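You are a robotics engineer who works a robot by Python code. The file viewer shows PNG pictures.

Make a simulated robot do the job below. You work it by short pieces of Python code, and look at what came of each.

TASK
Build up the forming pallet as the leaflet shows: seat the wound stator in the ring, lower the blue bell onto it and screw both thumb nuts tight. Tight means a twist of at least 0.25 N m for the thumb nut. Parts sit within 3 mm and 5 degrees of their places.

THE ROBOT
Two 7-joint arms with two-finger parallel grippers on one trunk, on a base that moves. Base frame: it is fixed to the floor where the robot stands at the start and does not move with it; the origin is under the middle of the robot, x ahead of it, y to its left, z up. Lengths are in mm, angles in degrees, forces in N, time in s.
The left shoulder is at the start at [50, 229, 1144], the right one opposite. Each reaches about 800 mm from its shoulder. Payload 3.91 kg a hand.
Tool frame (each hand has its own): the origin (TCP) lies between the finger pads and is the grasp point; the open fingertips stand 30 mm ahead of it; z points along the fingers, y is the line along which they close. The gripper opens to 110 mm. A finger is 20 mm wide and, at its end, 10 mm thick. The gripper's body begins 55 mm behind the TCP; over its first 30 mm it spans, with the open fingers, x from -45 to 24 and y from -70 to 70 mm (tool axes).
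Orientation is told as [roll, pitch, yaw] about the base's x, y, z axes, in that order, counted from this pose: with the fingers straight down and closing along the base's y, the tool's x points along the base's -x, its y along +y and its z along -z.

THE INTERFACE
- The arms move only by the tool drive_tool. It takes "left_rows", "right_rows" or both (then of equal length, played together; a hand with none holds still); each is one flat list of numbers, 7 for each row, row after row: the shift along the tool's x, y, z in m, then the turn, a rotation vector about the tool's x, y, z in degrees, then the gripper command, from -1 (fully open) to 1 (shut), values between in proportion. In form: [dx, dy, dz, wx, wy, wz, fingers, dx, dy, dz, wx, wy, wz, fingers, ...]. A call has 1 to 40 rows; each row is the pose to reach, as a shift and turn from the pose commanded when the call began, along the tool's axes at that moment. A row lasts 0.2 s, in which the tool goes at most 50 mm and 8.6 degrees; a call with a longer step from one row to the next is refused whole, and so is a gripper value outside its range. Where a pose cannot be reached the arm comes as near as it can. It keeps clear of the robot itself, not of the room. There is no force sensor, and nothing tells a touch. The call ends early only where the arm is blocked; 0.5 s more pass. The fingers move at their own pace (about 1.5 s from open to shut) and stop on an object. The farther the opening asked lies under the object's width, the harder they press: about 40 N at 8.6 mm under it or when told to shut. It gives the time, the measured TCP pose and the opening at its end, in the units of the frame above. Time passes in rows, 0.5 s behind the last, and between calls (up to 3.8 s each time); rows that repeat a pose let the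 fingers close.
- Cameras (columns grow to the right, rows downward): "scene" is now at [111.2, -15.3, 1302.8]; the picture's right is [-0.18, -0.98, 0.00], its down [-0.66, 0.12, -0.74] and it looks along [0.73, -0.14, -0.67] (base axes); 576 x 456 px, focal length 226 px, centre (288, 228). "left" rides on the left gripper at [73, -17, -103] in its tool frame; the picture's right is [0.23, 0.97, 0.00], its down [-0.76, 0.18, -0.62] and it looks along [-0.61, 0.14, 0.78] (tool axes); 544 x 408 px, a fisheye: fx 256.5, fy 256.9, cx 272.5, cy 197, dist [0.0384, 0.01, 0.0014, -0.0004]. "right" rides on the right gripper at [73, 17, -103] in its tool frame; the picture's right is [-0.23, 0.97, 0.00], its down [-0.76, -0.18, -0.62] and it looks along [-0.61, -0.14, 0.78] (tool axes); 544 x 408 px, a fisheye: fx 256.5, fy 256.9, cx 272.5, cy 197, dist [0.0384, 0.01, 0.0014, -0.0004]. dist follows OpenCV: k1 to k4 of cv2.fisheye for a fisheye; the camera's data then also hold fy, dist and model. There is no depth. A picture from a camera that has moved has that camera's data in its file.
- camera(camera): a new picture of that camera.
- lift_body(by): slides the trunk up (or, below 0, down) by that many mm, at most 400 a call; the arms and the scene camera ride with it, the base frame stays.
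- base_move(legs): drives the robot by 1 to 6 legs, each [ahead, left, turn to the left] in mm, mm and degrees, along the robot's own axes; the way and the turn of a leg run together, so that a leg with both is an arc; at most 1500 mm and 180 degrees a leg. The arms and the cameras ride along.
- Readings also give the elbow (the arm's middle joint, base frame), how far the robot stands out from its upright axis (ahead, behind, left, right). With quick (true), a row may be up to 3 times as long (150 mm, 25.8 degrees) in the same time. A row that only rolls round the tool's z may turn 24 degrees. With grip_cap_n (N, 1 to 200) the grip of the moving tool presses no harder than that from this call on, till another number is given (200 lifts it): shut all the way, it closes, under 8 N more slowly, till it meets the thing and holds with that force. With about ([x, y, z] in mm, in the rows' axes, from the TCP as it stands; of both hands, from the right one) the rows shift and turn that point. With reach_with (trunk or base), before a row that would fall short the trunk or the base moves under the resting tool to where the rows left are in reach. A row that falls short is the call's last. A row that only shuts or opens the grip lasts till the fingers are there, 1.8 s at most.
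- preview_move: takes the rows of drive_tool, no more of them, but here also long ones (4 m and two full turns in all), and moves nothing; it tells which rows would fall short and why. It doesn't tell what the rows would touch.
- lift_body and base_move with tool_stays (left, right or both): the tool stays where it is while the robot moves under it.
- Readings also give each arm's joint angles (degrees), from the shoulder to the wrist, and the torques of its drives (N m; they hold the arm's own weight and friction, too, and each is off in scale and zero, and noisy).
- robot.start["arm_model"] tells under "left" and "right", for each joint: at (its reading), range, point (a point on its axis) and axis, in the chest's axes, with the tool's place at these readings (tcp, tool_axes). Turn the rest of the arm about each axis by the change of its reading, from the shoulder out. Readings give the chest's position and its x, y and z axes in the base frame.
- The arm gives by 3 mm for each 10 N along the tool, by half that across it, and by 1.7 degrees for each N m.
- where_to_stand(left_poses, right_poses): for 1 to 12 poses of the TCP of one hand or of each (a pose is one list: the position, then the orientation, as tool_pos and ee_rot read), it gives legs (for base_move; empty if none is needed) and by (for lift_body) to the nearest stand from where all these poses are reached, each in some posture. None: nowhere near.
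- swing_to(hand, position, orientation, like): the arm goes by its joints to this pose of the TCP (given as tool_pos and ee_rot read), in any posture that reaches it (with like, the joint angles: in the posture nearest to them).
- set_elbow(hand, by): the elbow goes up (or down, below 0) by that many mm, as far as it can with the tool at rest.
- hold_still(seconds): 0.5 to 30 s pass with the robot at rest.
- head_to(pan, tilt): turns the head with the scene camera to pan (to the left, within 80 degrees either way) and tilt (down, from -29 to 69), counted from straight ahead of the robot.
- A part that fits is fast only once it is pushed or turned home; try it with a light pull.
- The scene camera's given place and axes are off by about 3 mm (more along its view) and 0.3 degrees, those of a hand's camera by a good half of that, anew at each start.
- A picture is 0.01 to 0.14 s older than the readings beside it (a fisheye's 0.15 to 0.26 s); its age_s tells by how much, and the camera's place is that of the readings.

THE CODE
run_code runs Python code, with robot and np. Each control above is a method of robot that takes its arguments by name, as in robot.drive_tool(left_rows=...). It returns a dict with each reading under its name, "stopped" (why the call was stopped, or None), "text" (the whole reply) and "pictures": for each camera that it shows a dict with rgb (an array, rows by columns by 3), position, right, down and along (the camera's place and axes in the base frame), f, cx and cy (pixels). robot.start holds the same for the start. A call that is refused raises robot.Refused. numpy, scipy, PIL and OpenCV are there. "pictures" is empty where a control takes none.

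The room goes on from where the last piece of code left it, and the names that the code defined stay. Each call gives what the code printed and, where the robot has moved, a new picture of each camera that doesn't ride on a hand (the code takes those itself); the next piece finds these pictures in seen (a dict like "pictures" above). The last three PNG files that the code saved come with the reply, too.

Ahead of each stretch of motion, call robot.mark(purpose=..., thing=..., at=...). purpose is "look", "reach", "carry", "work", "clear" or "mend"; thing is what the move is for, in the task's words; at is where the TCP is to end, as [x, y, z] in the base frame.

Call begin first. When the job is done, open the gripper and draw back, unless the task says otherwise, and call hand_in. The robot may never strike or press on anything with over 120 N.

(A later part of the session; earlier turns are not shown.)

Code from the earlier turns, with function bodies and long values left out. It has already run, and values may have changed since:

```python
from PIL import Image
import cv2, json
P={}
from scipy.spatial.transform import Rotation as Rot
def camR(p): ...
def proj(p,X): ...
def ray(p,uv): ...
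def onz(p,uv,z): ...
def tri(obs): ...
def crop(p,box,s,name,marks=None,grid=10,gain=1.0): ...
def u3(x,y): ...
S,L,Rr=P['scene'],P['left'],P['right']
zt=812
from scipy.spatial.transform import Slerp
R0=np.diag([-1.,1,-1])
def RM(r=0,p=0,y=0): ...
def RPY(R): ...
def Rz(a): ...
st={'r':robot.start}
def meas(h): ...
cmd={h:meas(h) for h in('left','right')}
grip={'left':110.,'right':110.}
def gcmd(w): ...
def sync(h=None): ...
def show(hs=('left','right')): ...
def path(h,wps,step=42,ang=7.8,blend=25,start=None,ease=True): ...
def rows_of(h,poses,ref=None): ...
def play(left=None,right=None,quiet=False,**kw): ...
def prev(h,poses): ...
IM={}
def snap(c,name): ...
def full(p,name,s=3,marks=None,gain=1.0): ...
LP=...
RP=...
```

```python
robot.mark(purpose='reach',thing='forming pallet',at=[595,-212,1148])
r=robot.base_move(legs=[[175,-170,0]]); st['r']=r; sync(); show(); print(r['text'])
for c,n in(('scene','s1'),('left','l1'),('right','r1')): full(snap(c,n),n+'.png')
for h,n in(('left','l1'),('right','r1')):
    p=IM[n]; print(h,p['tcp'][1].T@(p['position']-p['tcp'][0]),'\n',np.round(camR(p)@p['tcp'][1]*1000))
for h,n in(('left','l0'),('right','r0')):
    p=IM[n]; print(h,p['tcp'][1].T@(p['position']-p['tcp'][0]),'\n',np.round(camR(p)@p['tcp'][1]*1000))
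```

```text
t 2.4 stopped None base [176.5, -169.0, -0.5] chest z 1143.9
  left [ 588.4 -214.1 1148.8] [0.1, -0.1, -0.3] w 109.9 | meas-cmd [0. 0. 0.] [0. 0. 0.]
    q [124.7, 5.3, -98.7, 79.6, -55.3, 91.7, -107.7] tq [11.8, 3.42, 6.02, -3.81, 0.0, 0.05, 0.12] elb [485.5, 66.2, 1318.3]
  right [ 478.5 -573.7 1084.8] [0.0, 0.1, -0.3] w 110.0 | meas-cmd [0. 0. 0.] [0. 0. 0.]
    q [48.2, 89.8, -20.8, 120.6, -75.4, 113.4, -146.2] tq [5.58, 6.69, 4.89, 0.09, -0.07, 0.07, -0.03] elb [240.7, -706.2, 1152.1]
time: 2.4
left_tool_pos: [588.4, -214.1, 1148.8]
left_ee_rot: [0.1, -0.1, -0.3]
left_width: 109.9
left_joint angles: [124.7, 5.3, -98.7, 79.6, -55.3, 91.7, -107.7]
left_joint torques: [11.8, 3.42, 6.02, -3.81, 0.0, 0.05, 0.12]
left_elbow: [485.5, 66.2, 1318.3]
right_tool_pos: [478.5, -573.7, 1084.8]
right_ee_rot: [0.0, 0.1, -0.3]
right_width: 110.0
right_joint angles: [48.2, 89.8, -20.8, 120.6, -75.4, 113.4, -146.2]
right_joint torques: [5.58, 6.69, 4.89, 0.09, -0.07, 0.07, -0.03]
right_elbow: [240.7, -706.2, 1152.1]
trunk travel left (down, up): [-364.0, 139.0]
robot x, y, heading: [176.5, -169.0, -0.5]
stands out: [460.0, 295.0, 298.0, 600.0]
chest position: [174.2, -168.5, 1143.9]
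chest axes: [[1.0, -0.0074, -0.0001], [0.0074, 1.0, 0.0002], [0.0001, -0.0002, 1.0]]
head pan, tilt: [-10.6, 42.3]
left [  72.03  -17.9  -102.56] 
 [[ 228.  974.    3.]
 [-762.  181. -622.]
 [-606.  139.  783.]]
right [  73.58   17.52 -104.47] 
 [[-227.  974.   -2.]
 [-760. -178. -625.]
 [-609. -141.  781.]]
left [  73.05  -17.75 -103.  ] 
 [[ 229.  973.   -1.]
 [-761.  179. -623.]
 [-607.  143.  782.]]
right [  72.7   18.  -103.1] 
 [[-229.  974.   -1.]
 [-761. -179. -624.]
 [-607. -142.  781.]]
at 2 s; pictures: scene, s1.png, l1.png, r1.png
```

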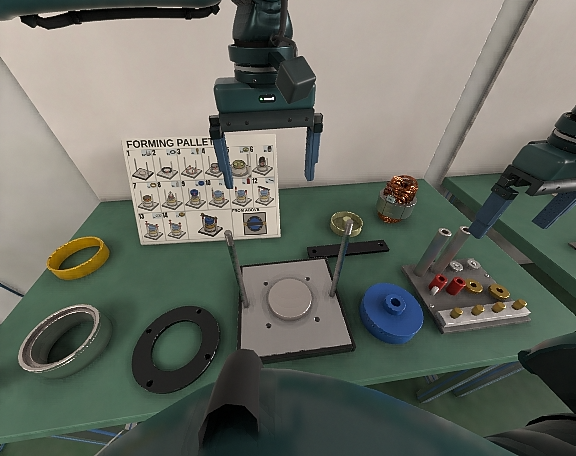

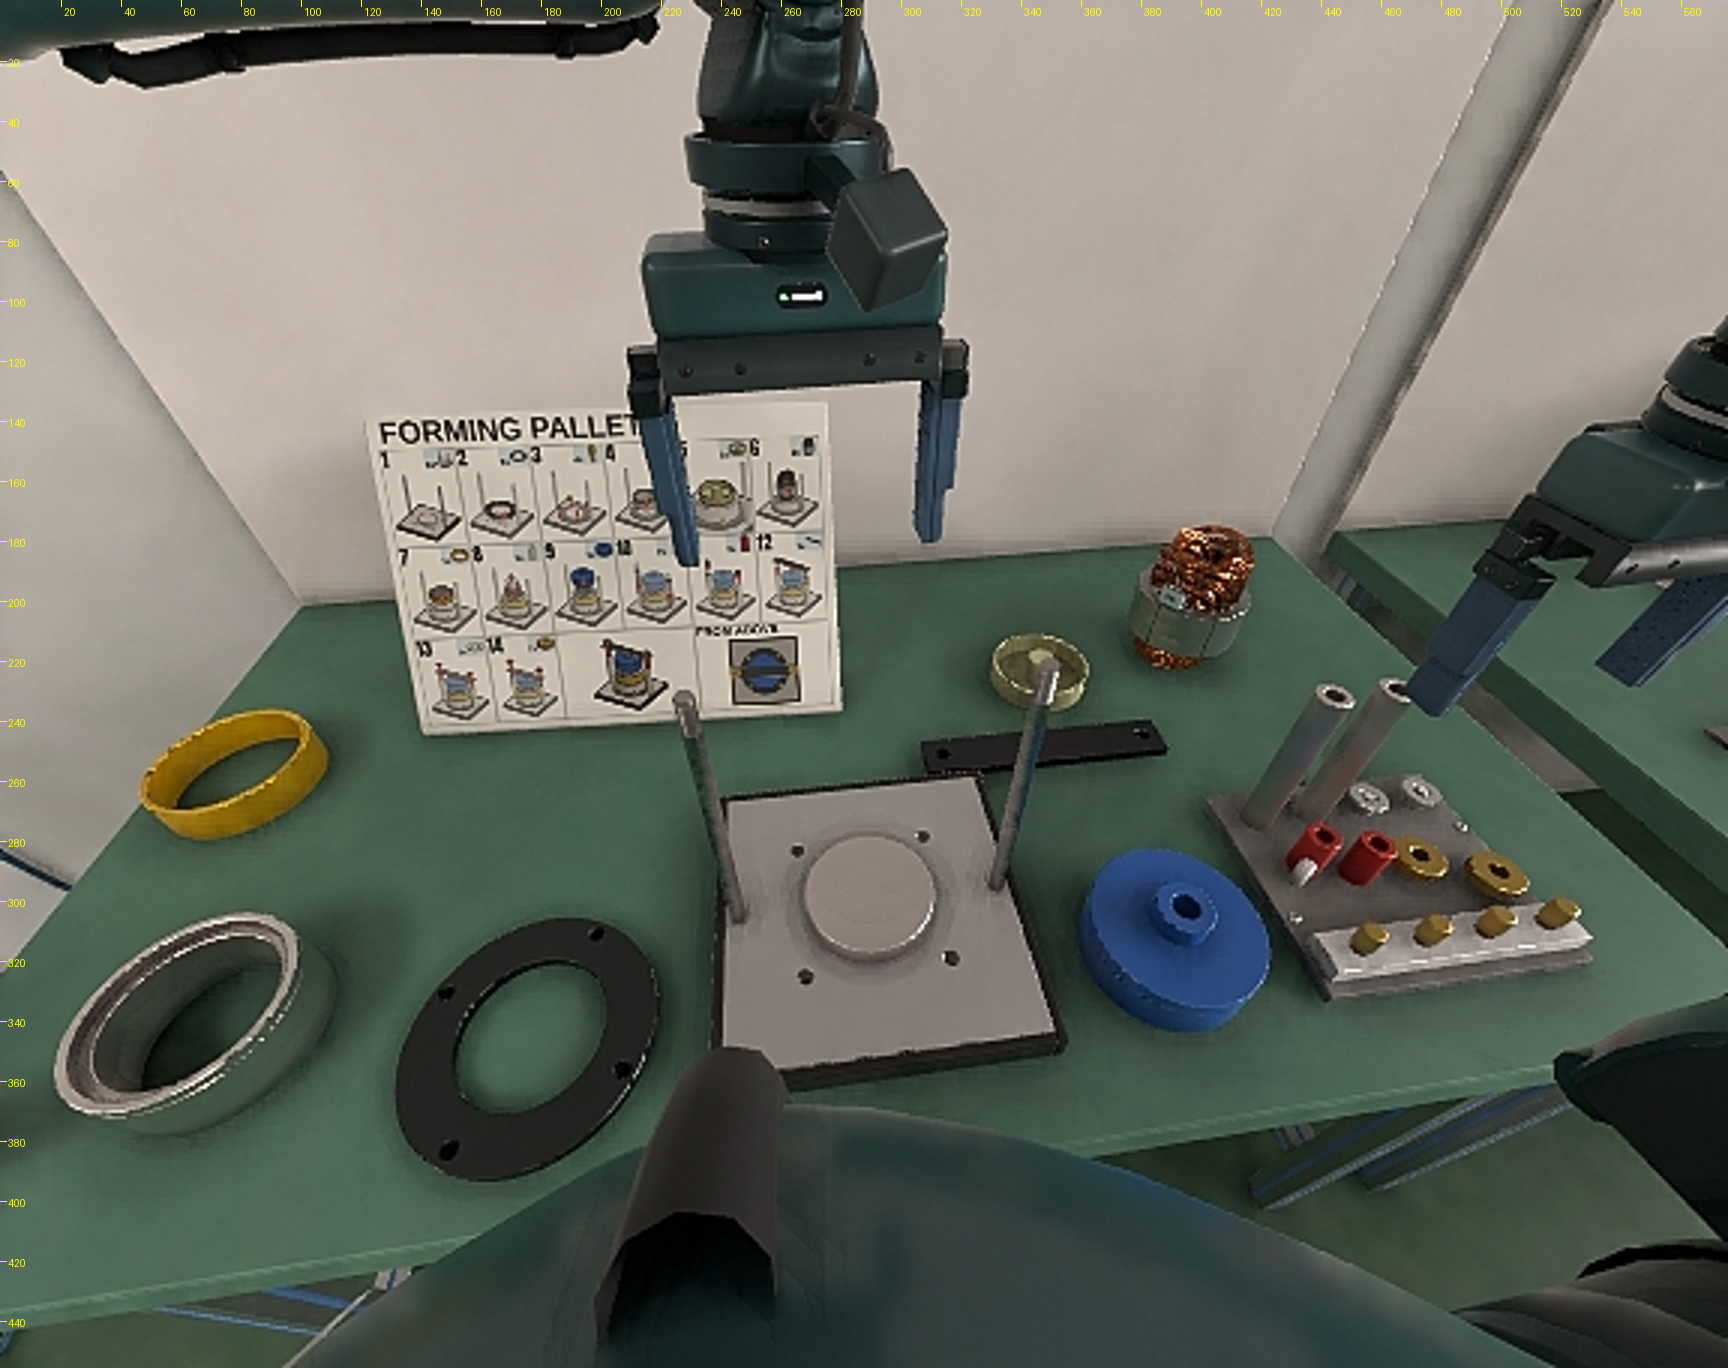

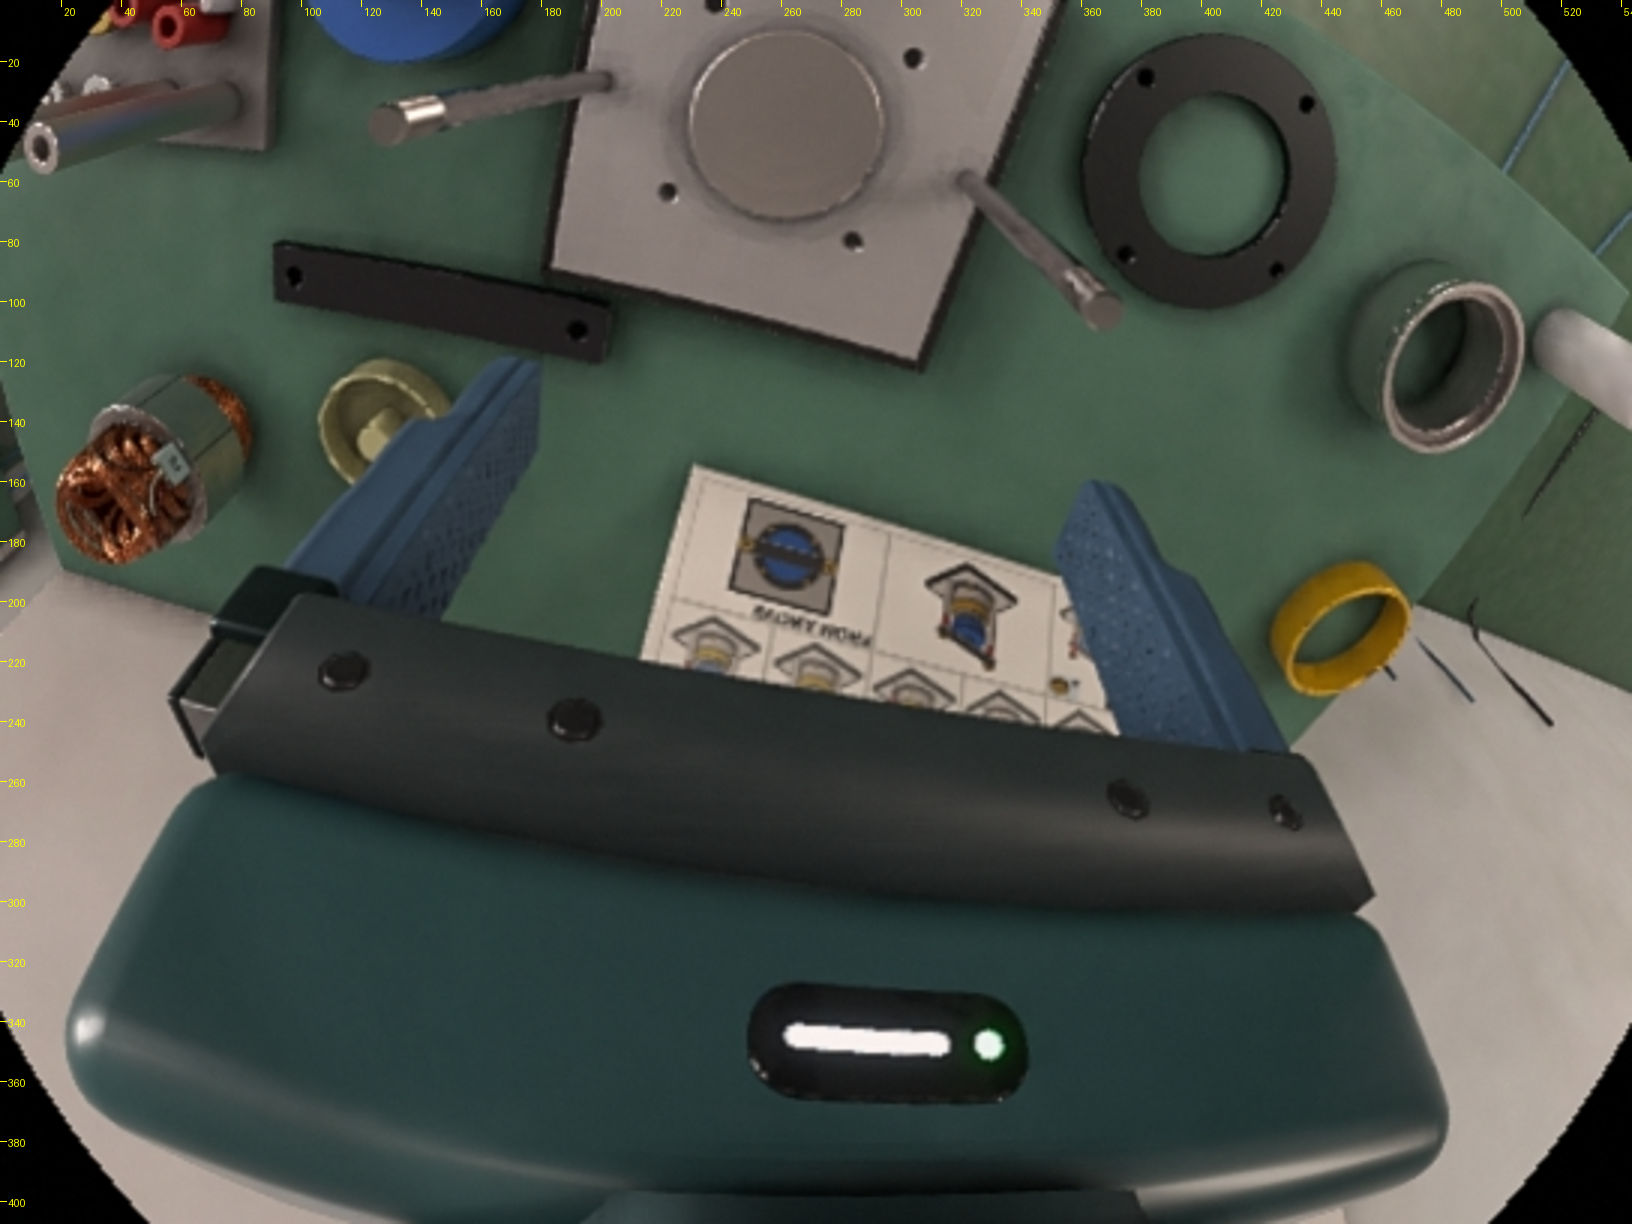

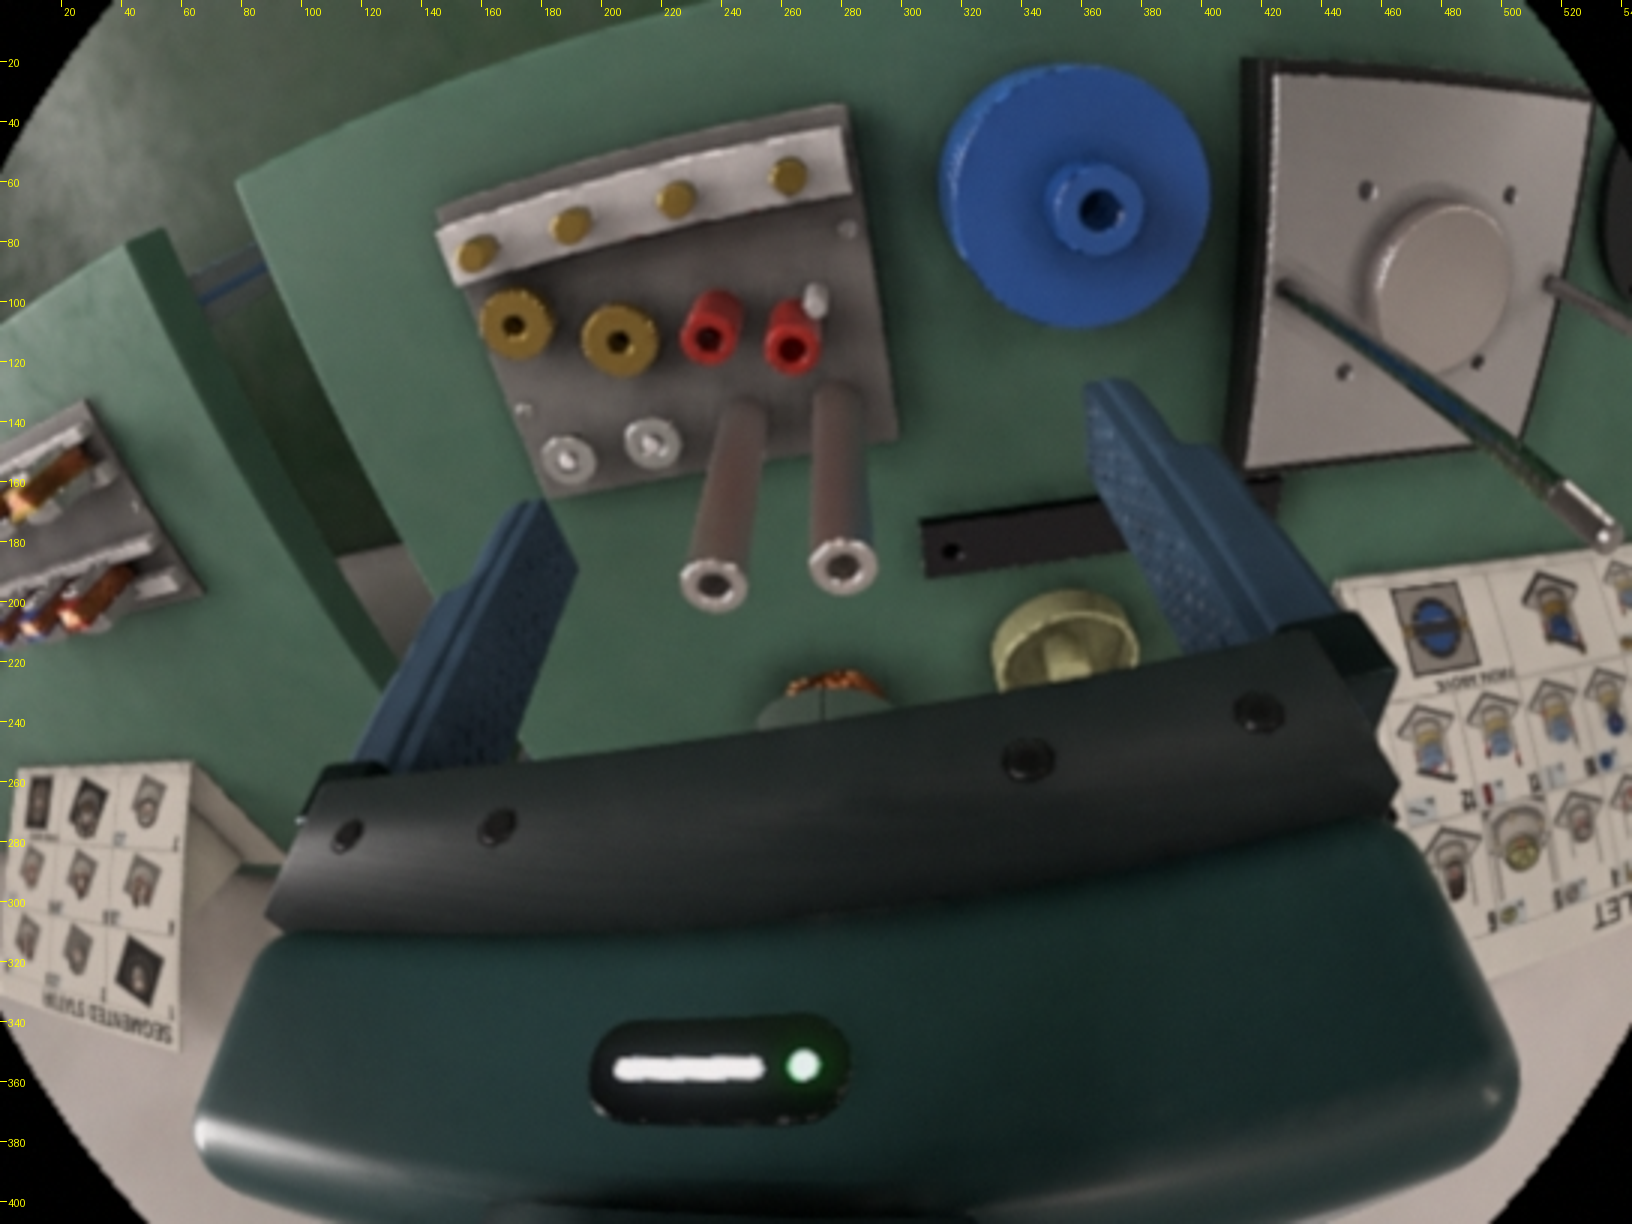

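```python
S1,L1,R1=IM['s1'],IM['l1'],IM['r1']
BL=tri([(S,u3(617,612)),(Rr,u3(1497,709)),(S1,u3(423,735))]);print(BL)
BR=tri([(S,u3(957,598)),(L1,u3(694,464)),(S1,u3(843,710)),(R1,u3(1335,579))]);print(BR)
TL=tri([(S,u3(588,345)),(Rr,u3(1542,1012)),(S1,u3(363,419))]);print(TL)
print('rodL',tri([(S1,u3(684,698)),(L1,u3(1103,311))]))
print('rodR',tri([(S,u3(1174,496)),(S1,u3(1049,664)),(L1,u3(389,124)),(R1,u3(1606,540))]))
for n in IM: print(n,IM[n]['position'],np.round(camR(IM[n]),4).ravel().tolist())
BL,BR,TL=BL[0],BR[0],TL[0]
eu=(BR-BL);W=np.linalg.norm(eu);eu/=W; ev=TL-BL; ev-=eu*(ev@eu);H=np.linalg.norm(ev);ev/=H; en=np.cross(eu,ev); print(W,H,eu,ev,en)
MOUNT={'left':np.array([73,-17.5,-103.]),'right':np.array([73,17.5,-103.])}
C=BL+eu*W/2+ev*H*.55+en*190
for ph in (64,45,25):
    R=RM(0,-ph,-5); T=C-R@MOUNT['left']; print(ph,T,'tip dist',(T+R[:,2]*30-BL)@en)
R=RM(0,-64,-5); T=C-R@MOUNT['left']
pl=path('left',[((700,-110,1140),RM(0,-28,-2)),(T,R)],blend=60); print(len(pl)); prev('left',pl)
```

```text
(array([822.72, 158.52, 813.31]), [array([0.1, 0.3]), array([-0.1,  0.6]), array([-0.3,  0.2])])
(array([ 778.08, -258.37,  809.3 ]), [array([0.3, 0.7]), array([-0.5,  2. ]), array([0.4, 1.1]), array([1.2, 0.7])])
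(array([ 976.38,  142.06, 1069.32]), [array([-0.1,  1. ]), array([0.6, 0.3]), array([ 0.8, -0.7])])
rodL (array([ 558.08, -142.07, 1055.44]), [array([1.4, 0.5]), array([2.2, 1.7])])
rodR (array([ 547.15, -340.68, 1054.75]), [array([-0.5,  0.8]), array([0.2, 1. ]), array([-3.2,  2.5]), array([2.1, 0.6])])
s0 [ 111.2  -15.3 1302.8] [-0.1834, -0.983, -0.0, -0.6621, 0.1235, -0.7392, 0.7266, -0.1355, -0.6735]
l0 [ 342.1  -59.7 1251.2] [-0.2308, 0.973, -0.0014, 0.7599, 0.1811, 0.6243, 0.6077, 0.143, -0.7812]
r0 [ 234.4 -384.6 1189.2] [0.2286, 0.9735, 0.0005, 0.7607, -0.1789, 0.6239, 0.6075, -0.1422, -0.7815]
s1 [ 285.2 -184.6 1302.7] [-0.1906, -0.9817, -0.0002, -0.6613, 0.1285, -0.739, 0.7255, -0.1408, -0.6737]
l1 [ 516.1 -231.8 1251.2] [-0.2232, 0.9748, -0.0022, 0.7618, 0.1758, 0.6235, 0.6081, 0.1375, -0.7818]
r1 [ 405.2 -555.8 1189.4] [0.2325, 0.9726, 0.0012, 0.7603, -0.1825, 0.6235, 0.6066, -0.1441, -0.7818]
419.2860674554998 299.0342249404322 [-0.11 -0.99 -0.01] [ 0.51 -0.06  0.86] [-0.85  0.09  0.52]
64 [ 848.56  -37.35 1070.75] tip dist 64.25673961150962
45 [ 848.44  -37.34 1029.08] tip dist 43.58520534288011
25 [833.73 -36.06 987.79] tip dist 39.10295206853139
10
every row is in reach
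at 2 s; pictures: scene
```

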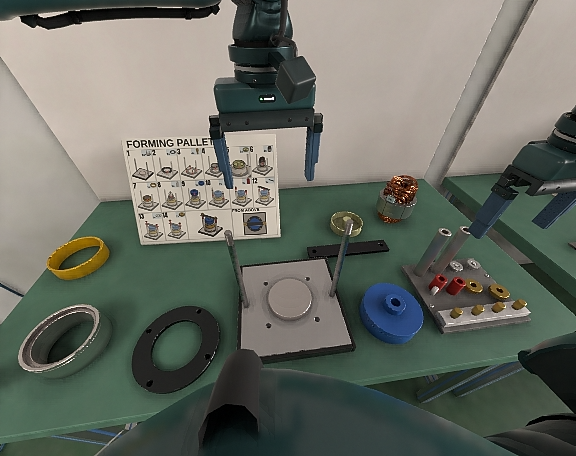

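```python
MR={h:camR(IM[n])@IM[n]['tcp'][1] for h,n in(('left','l0'),('right','r0'))}
def vcam(h,T,R):
    p=dict(IM[h[0]+'0']); M=MR[h]@R.T
    p.update(position=np.array(T)+R@MOUNT[h],right=M[0],down=M[1],along=M[2]); return p
ims=[]
for ph,sv,dist in((64,.62,185),(36,.36,185)):
    C=BL+eu*W/2+ev*H*sv+en*dist
    R=RM(0,-ph,-6); T=C-R@MOUNT['left']; print(T,(T+R[:,2]*30-BL)@en)
    p=vcam('left',T,R); pts=[]
    for v in(.03,.32,.6,.88):
        for u in np.linspace(0,1,80): pts.append(BL+eu*W*u+ev*H*v)
    for u in np.linspace(.02,.98,7):
        for v in np.linspace(0,.88,40): pts.append(BL+eu*W*u+ev*H*v)
    ims.append(crop(L1,(0,0,544,408),2,None,proj(p,pts),grid=0))
im=Image.new('RGB',(1088,1632)); im.paste(ims[0],(0,0)); im.paste(ims[1],(0,816)); im.save('a.png')
```

```text
[ 863.66  -41.3  1086.08] 58.98415672055179
[818.82 -35.87 958.65] 34.024401679611415
at 2 s; pictures: a.png
```

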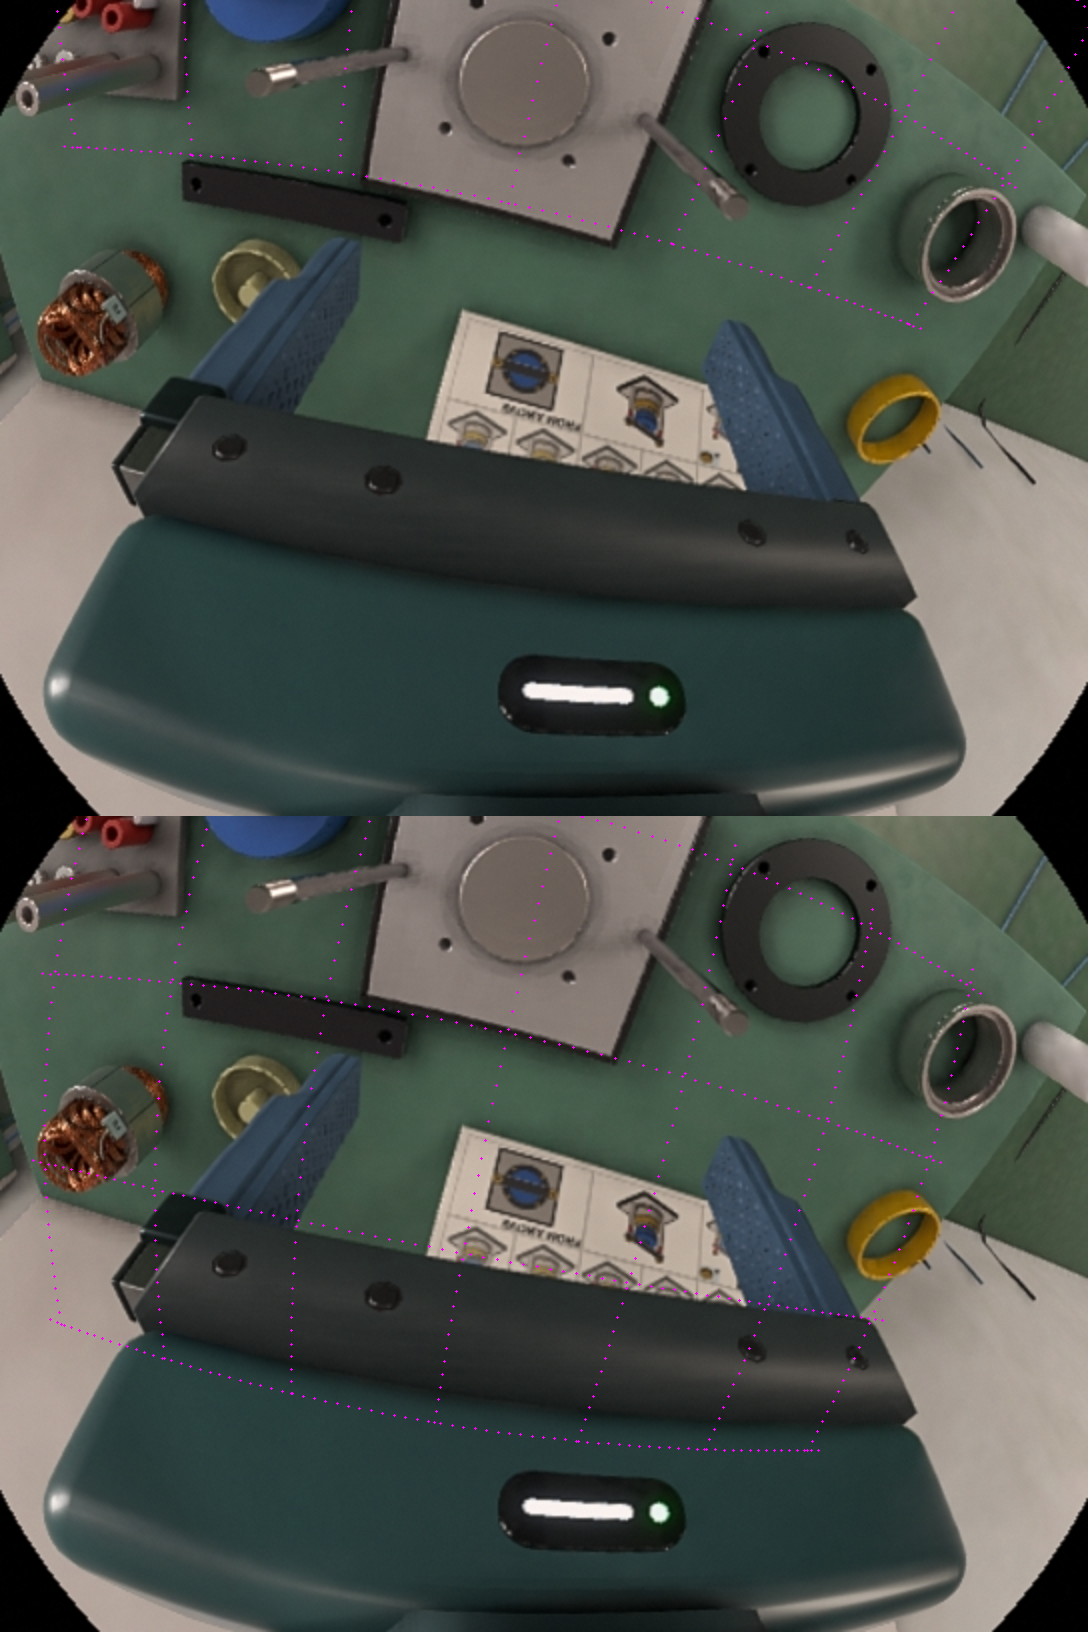

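```python
LOG=[]
_play=play
def play(left=None,right=None,**kw):
    r=_play(left=left,right=right,**kw)
    LOG.append(({k:v for k,v in r.items() if k not in('pictures','text')},{h:(cmd[h][0].copy(),cmd[h][1].copy()) for h in cmd}))
    return r
def rect(p,name,u0=0,u1=1,v0=0,v1=1,s=4):
    us=np.arange(u0*W,u1*W,1/s); vs=np.arange(v1*H,v0*H,-1/s)
    U,V=np.meshgrid(us,vs); X=BL+U[...,None]*eu+V[...,None]*ev
    uv=proj(p,X.reshape(-1,3)).reshape(U.shape+(2,)).astype(np.float32)
    a=cv2.remap(p['rgb'],uv[...,0],uv[...,1],cv2.INTER_LANCZOS4); Image.fromarray(a).save(name); return a
C=BL+eu*W/2+ev*H*.63+en*185
R=RM(0,-54,-6); T=C-R@MOUNT['left']; print(T,(T+R[:,2]*30-BL)@en)
robot.mark(purpose='look',thing='leaflet',at=list(T))
play(left=path('left',[((700,-120,1135),RM(0,-24,-3)),(T,R)],blend=60))
p=snap('left','lf1'); rect(p,'a.png',-.02,1.02,.3,1.02)
```

```text
[ 866.84  -41.66 1066.7 ] 46.21221356707372
t 4.8 stopped None base [176.8, -169.3, -0.5] chest z 1142.9
  left [ 866.9  -42.4 1066.1] [0.2, -54.1, -6.3] w 109.9 | meas-cmd [ 0.06 -0.74 -0.6 ] [ 0.11 -0.11 -0.14]
    q [111.2, 25.4, -117.7, 79.0, -118.0, 42.9, -111.5] tq [15.6, 0.2, 6.97, -3.05, -0.56, -0.2, 0.12] elb [498.7, 174.3, 1238.8]
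at 5 s; pictures: scene, a.png
```

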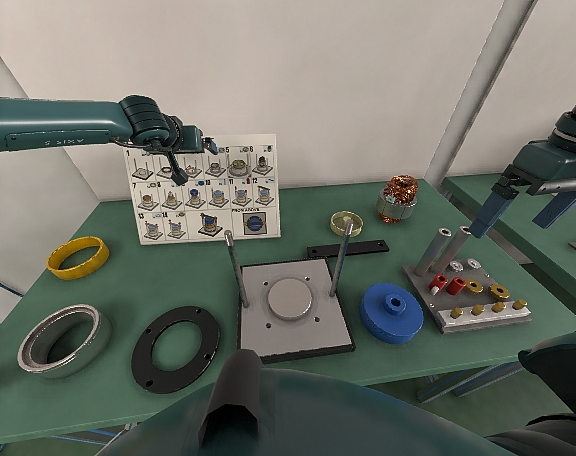

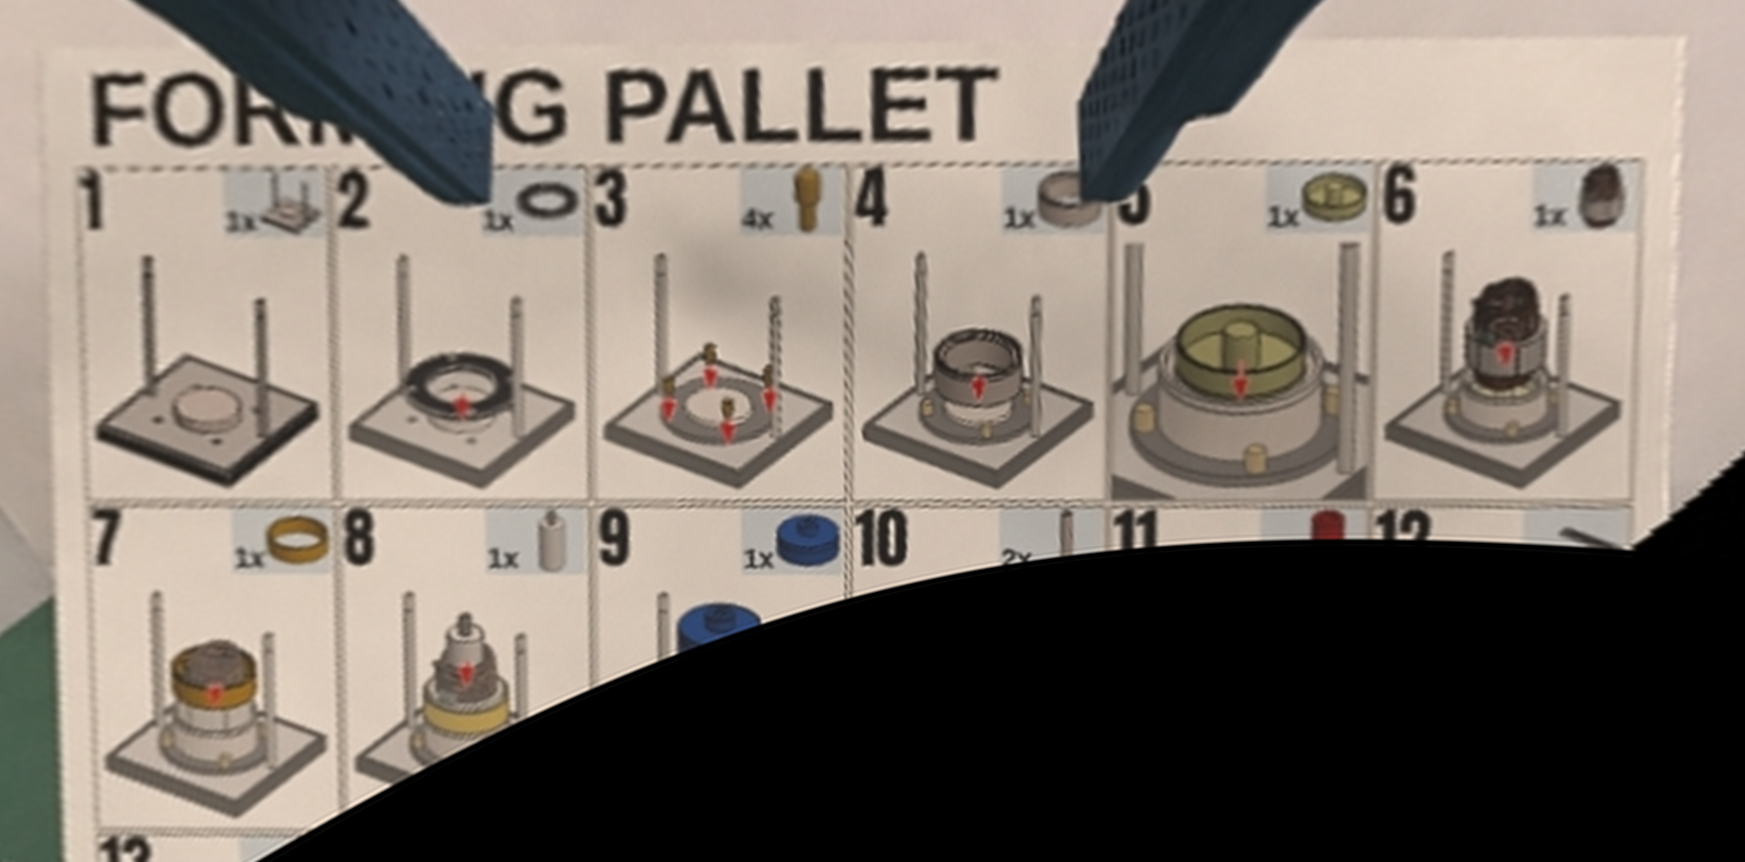

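```python
C=BL+eu*(W/2+10)+ev*H*.46+en*185
R=RM(0,-38,-6); T=C-R@MOUNT['left']; print(T,(T+R[:,2]*30-BL)@en)
robot.mark(purpose='look',thing='leaflet',at=list(T))
play(left=path('left',[(T,R)]))
p=snap('left','lf2'); rect(p,'a.png',-.02,1.02,-.02,.72)
rect(IM['lf1'],'b.png',.48,1.0,.58,.9,s=8)
```

```text
[834.43 -47.84 988.35] 34.65858705215427
t 6.0 stopped None base [176.8, -169.3, -0.5] chest z 1142.9
  left [835.  -47.1 988. ] [-0.2, -38.1, -6.0] w 109.9 | meas-cmd [ 0.57  0.74 -0.35] [-0.17 -0.08 -0.12]
    q [106.1, 23.6, -117.6, 77.2, -103.2, 48.2, -121.7] tq [15.32, 0.39, 6.86, -2.83, -0.33, -0.31, 0.04] elb [510.2, 167.0, 1214.7]
at 6 s; pictures: scene, a.png, b.png
```

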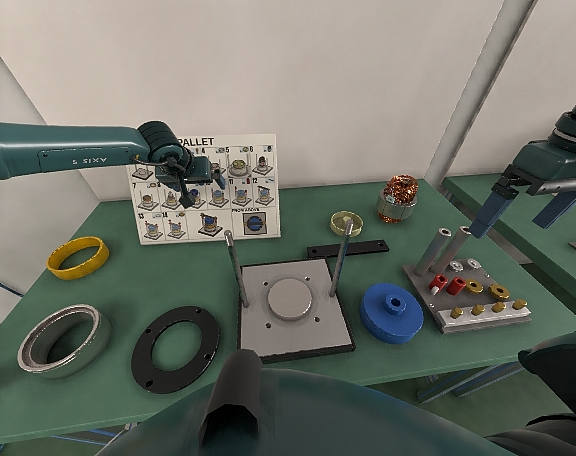

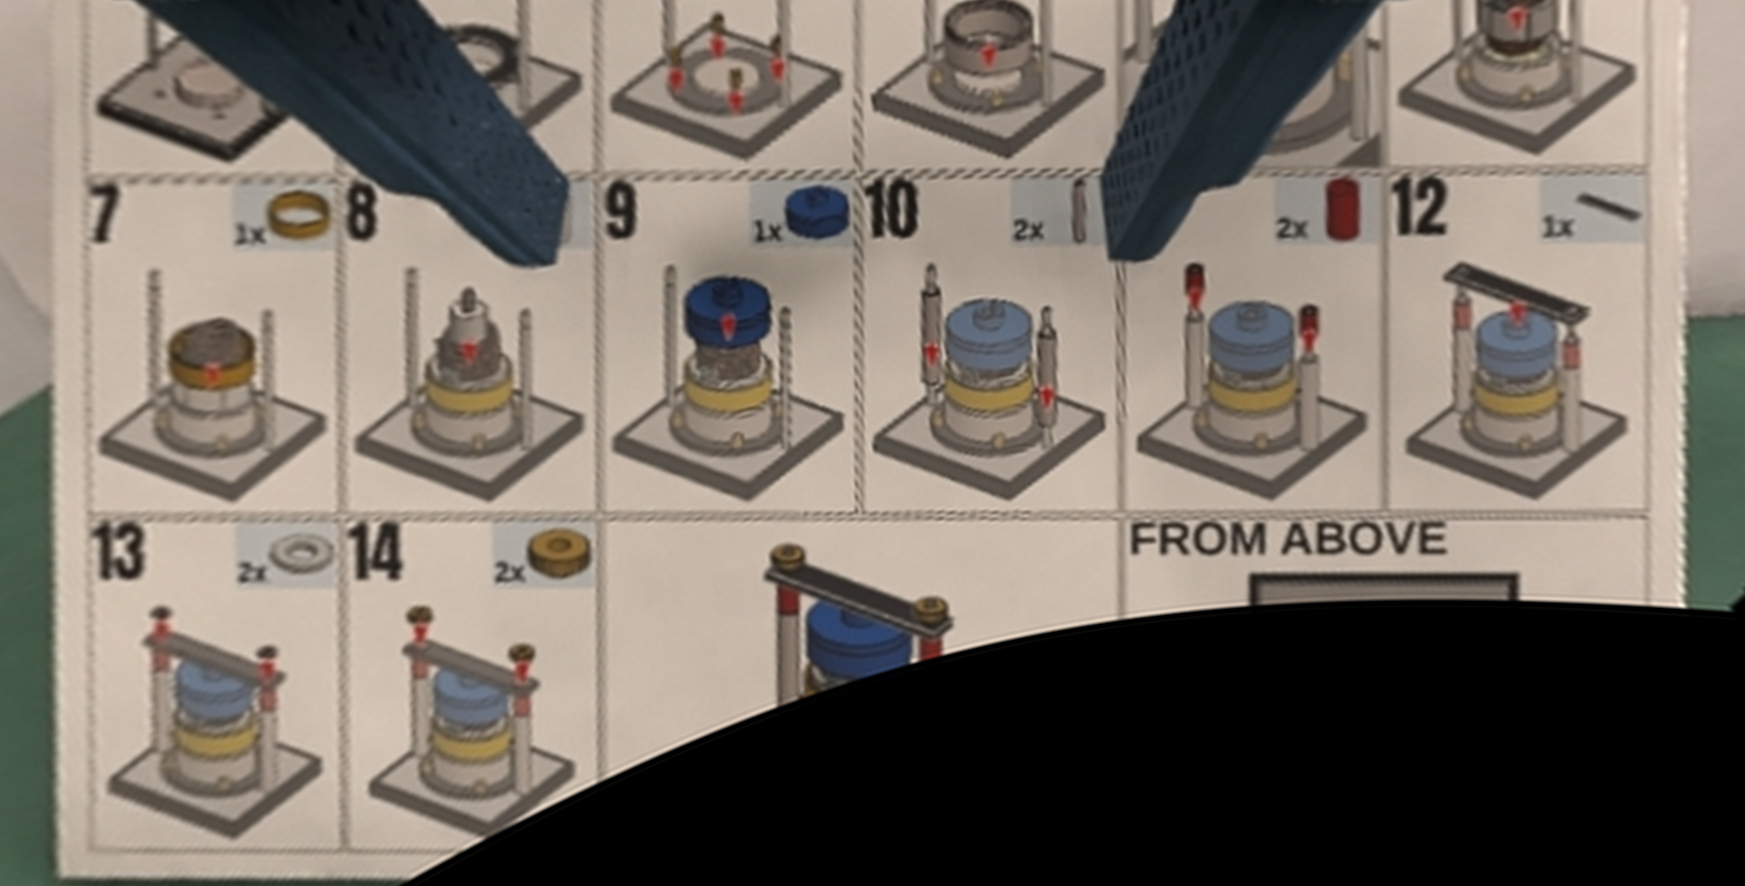

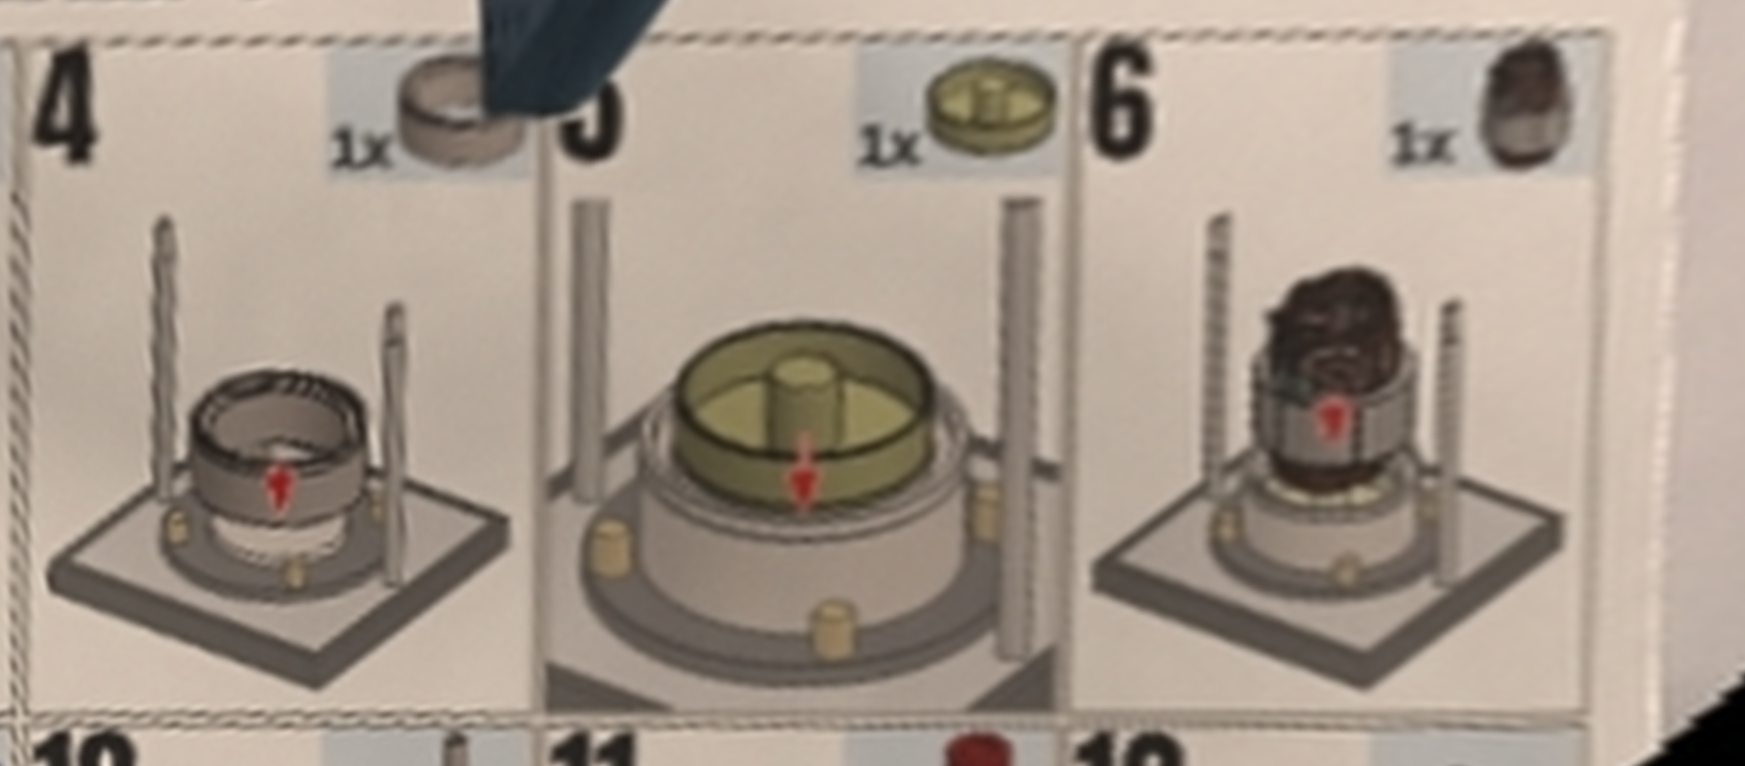

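```python
crop(L1,(175,0,455,130),6,'a.png',gain=1.5)
crop(L,(95,40,345,190),7,'b.png',gain=1.5)
crop(S1,(125,220,365,400),7,'c.png',gain=1.5)
for n in('l0','l1','lf1','lf2'):
    p=IM[n]; print(n,p['tcp'][1].T@(p['position']-p['tcp'][0]),Rot.from_matrix(MR['left'].T@camR(p)@p['tcp'][1]).as_rotvec(degrees=True))
```

```text
l0 [  73.05  -17.75 -103.  ] [ 0. -0. -0.]
l1 [  72.03  -17.9  -102.56] [-0.26 -0.05 -0.05]
lf1 [  73.43  -15.92 -103.04] [-0.05  0.02 -0.07]
lf2 [  73.16  -17.39 -102.54] [ 0.01 -0.04 -0.02]
at 6 s; pictures: a.png, b.png, c.png
```

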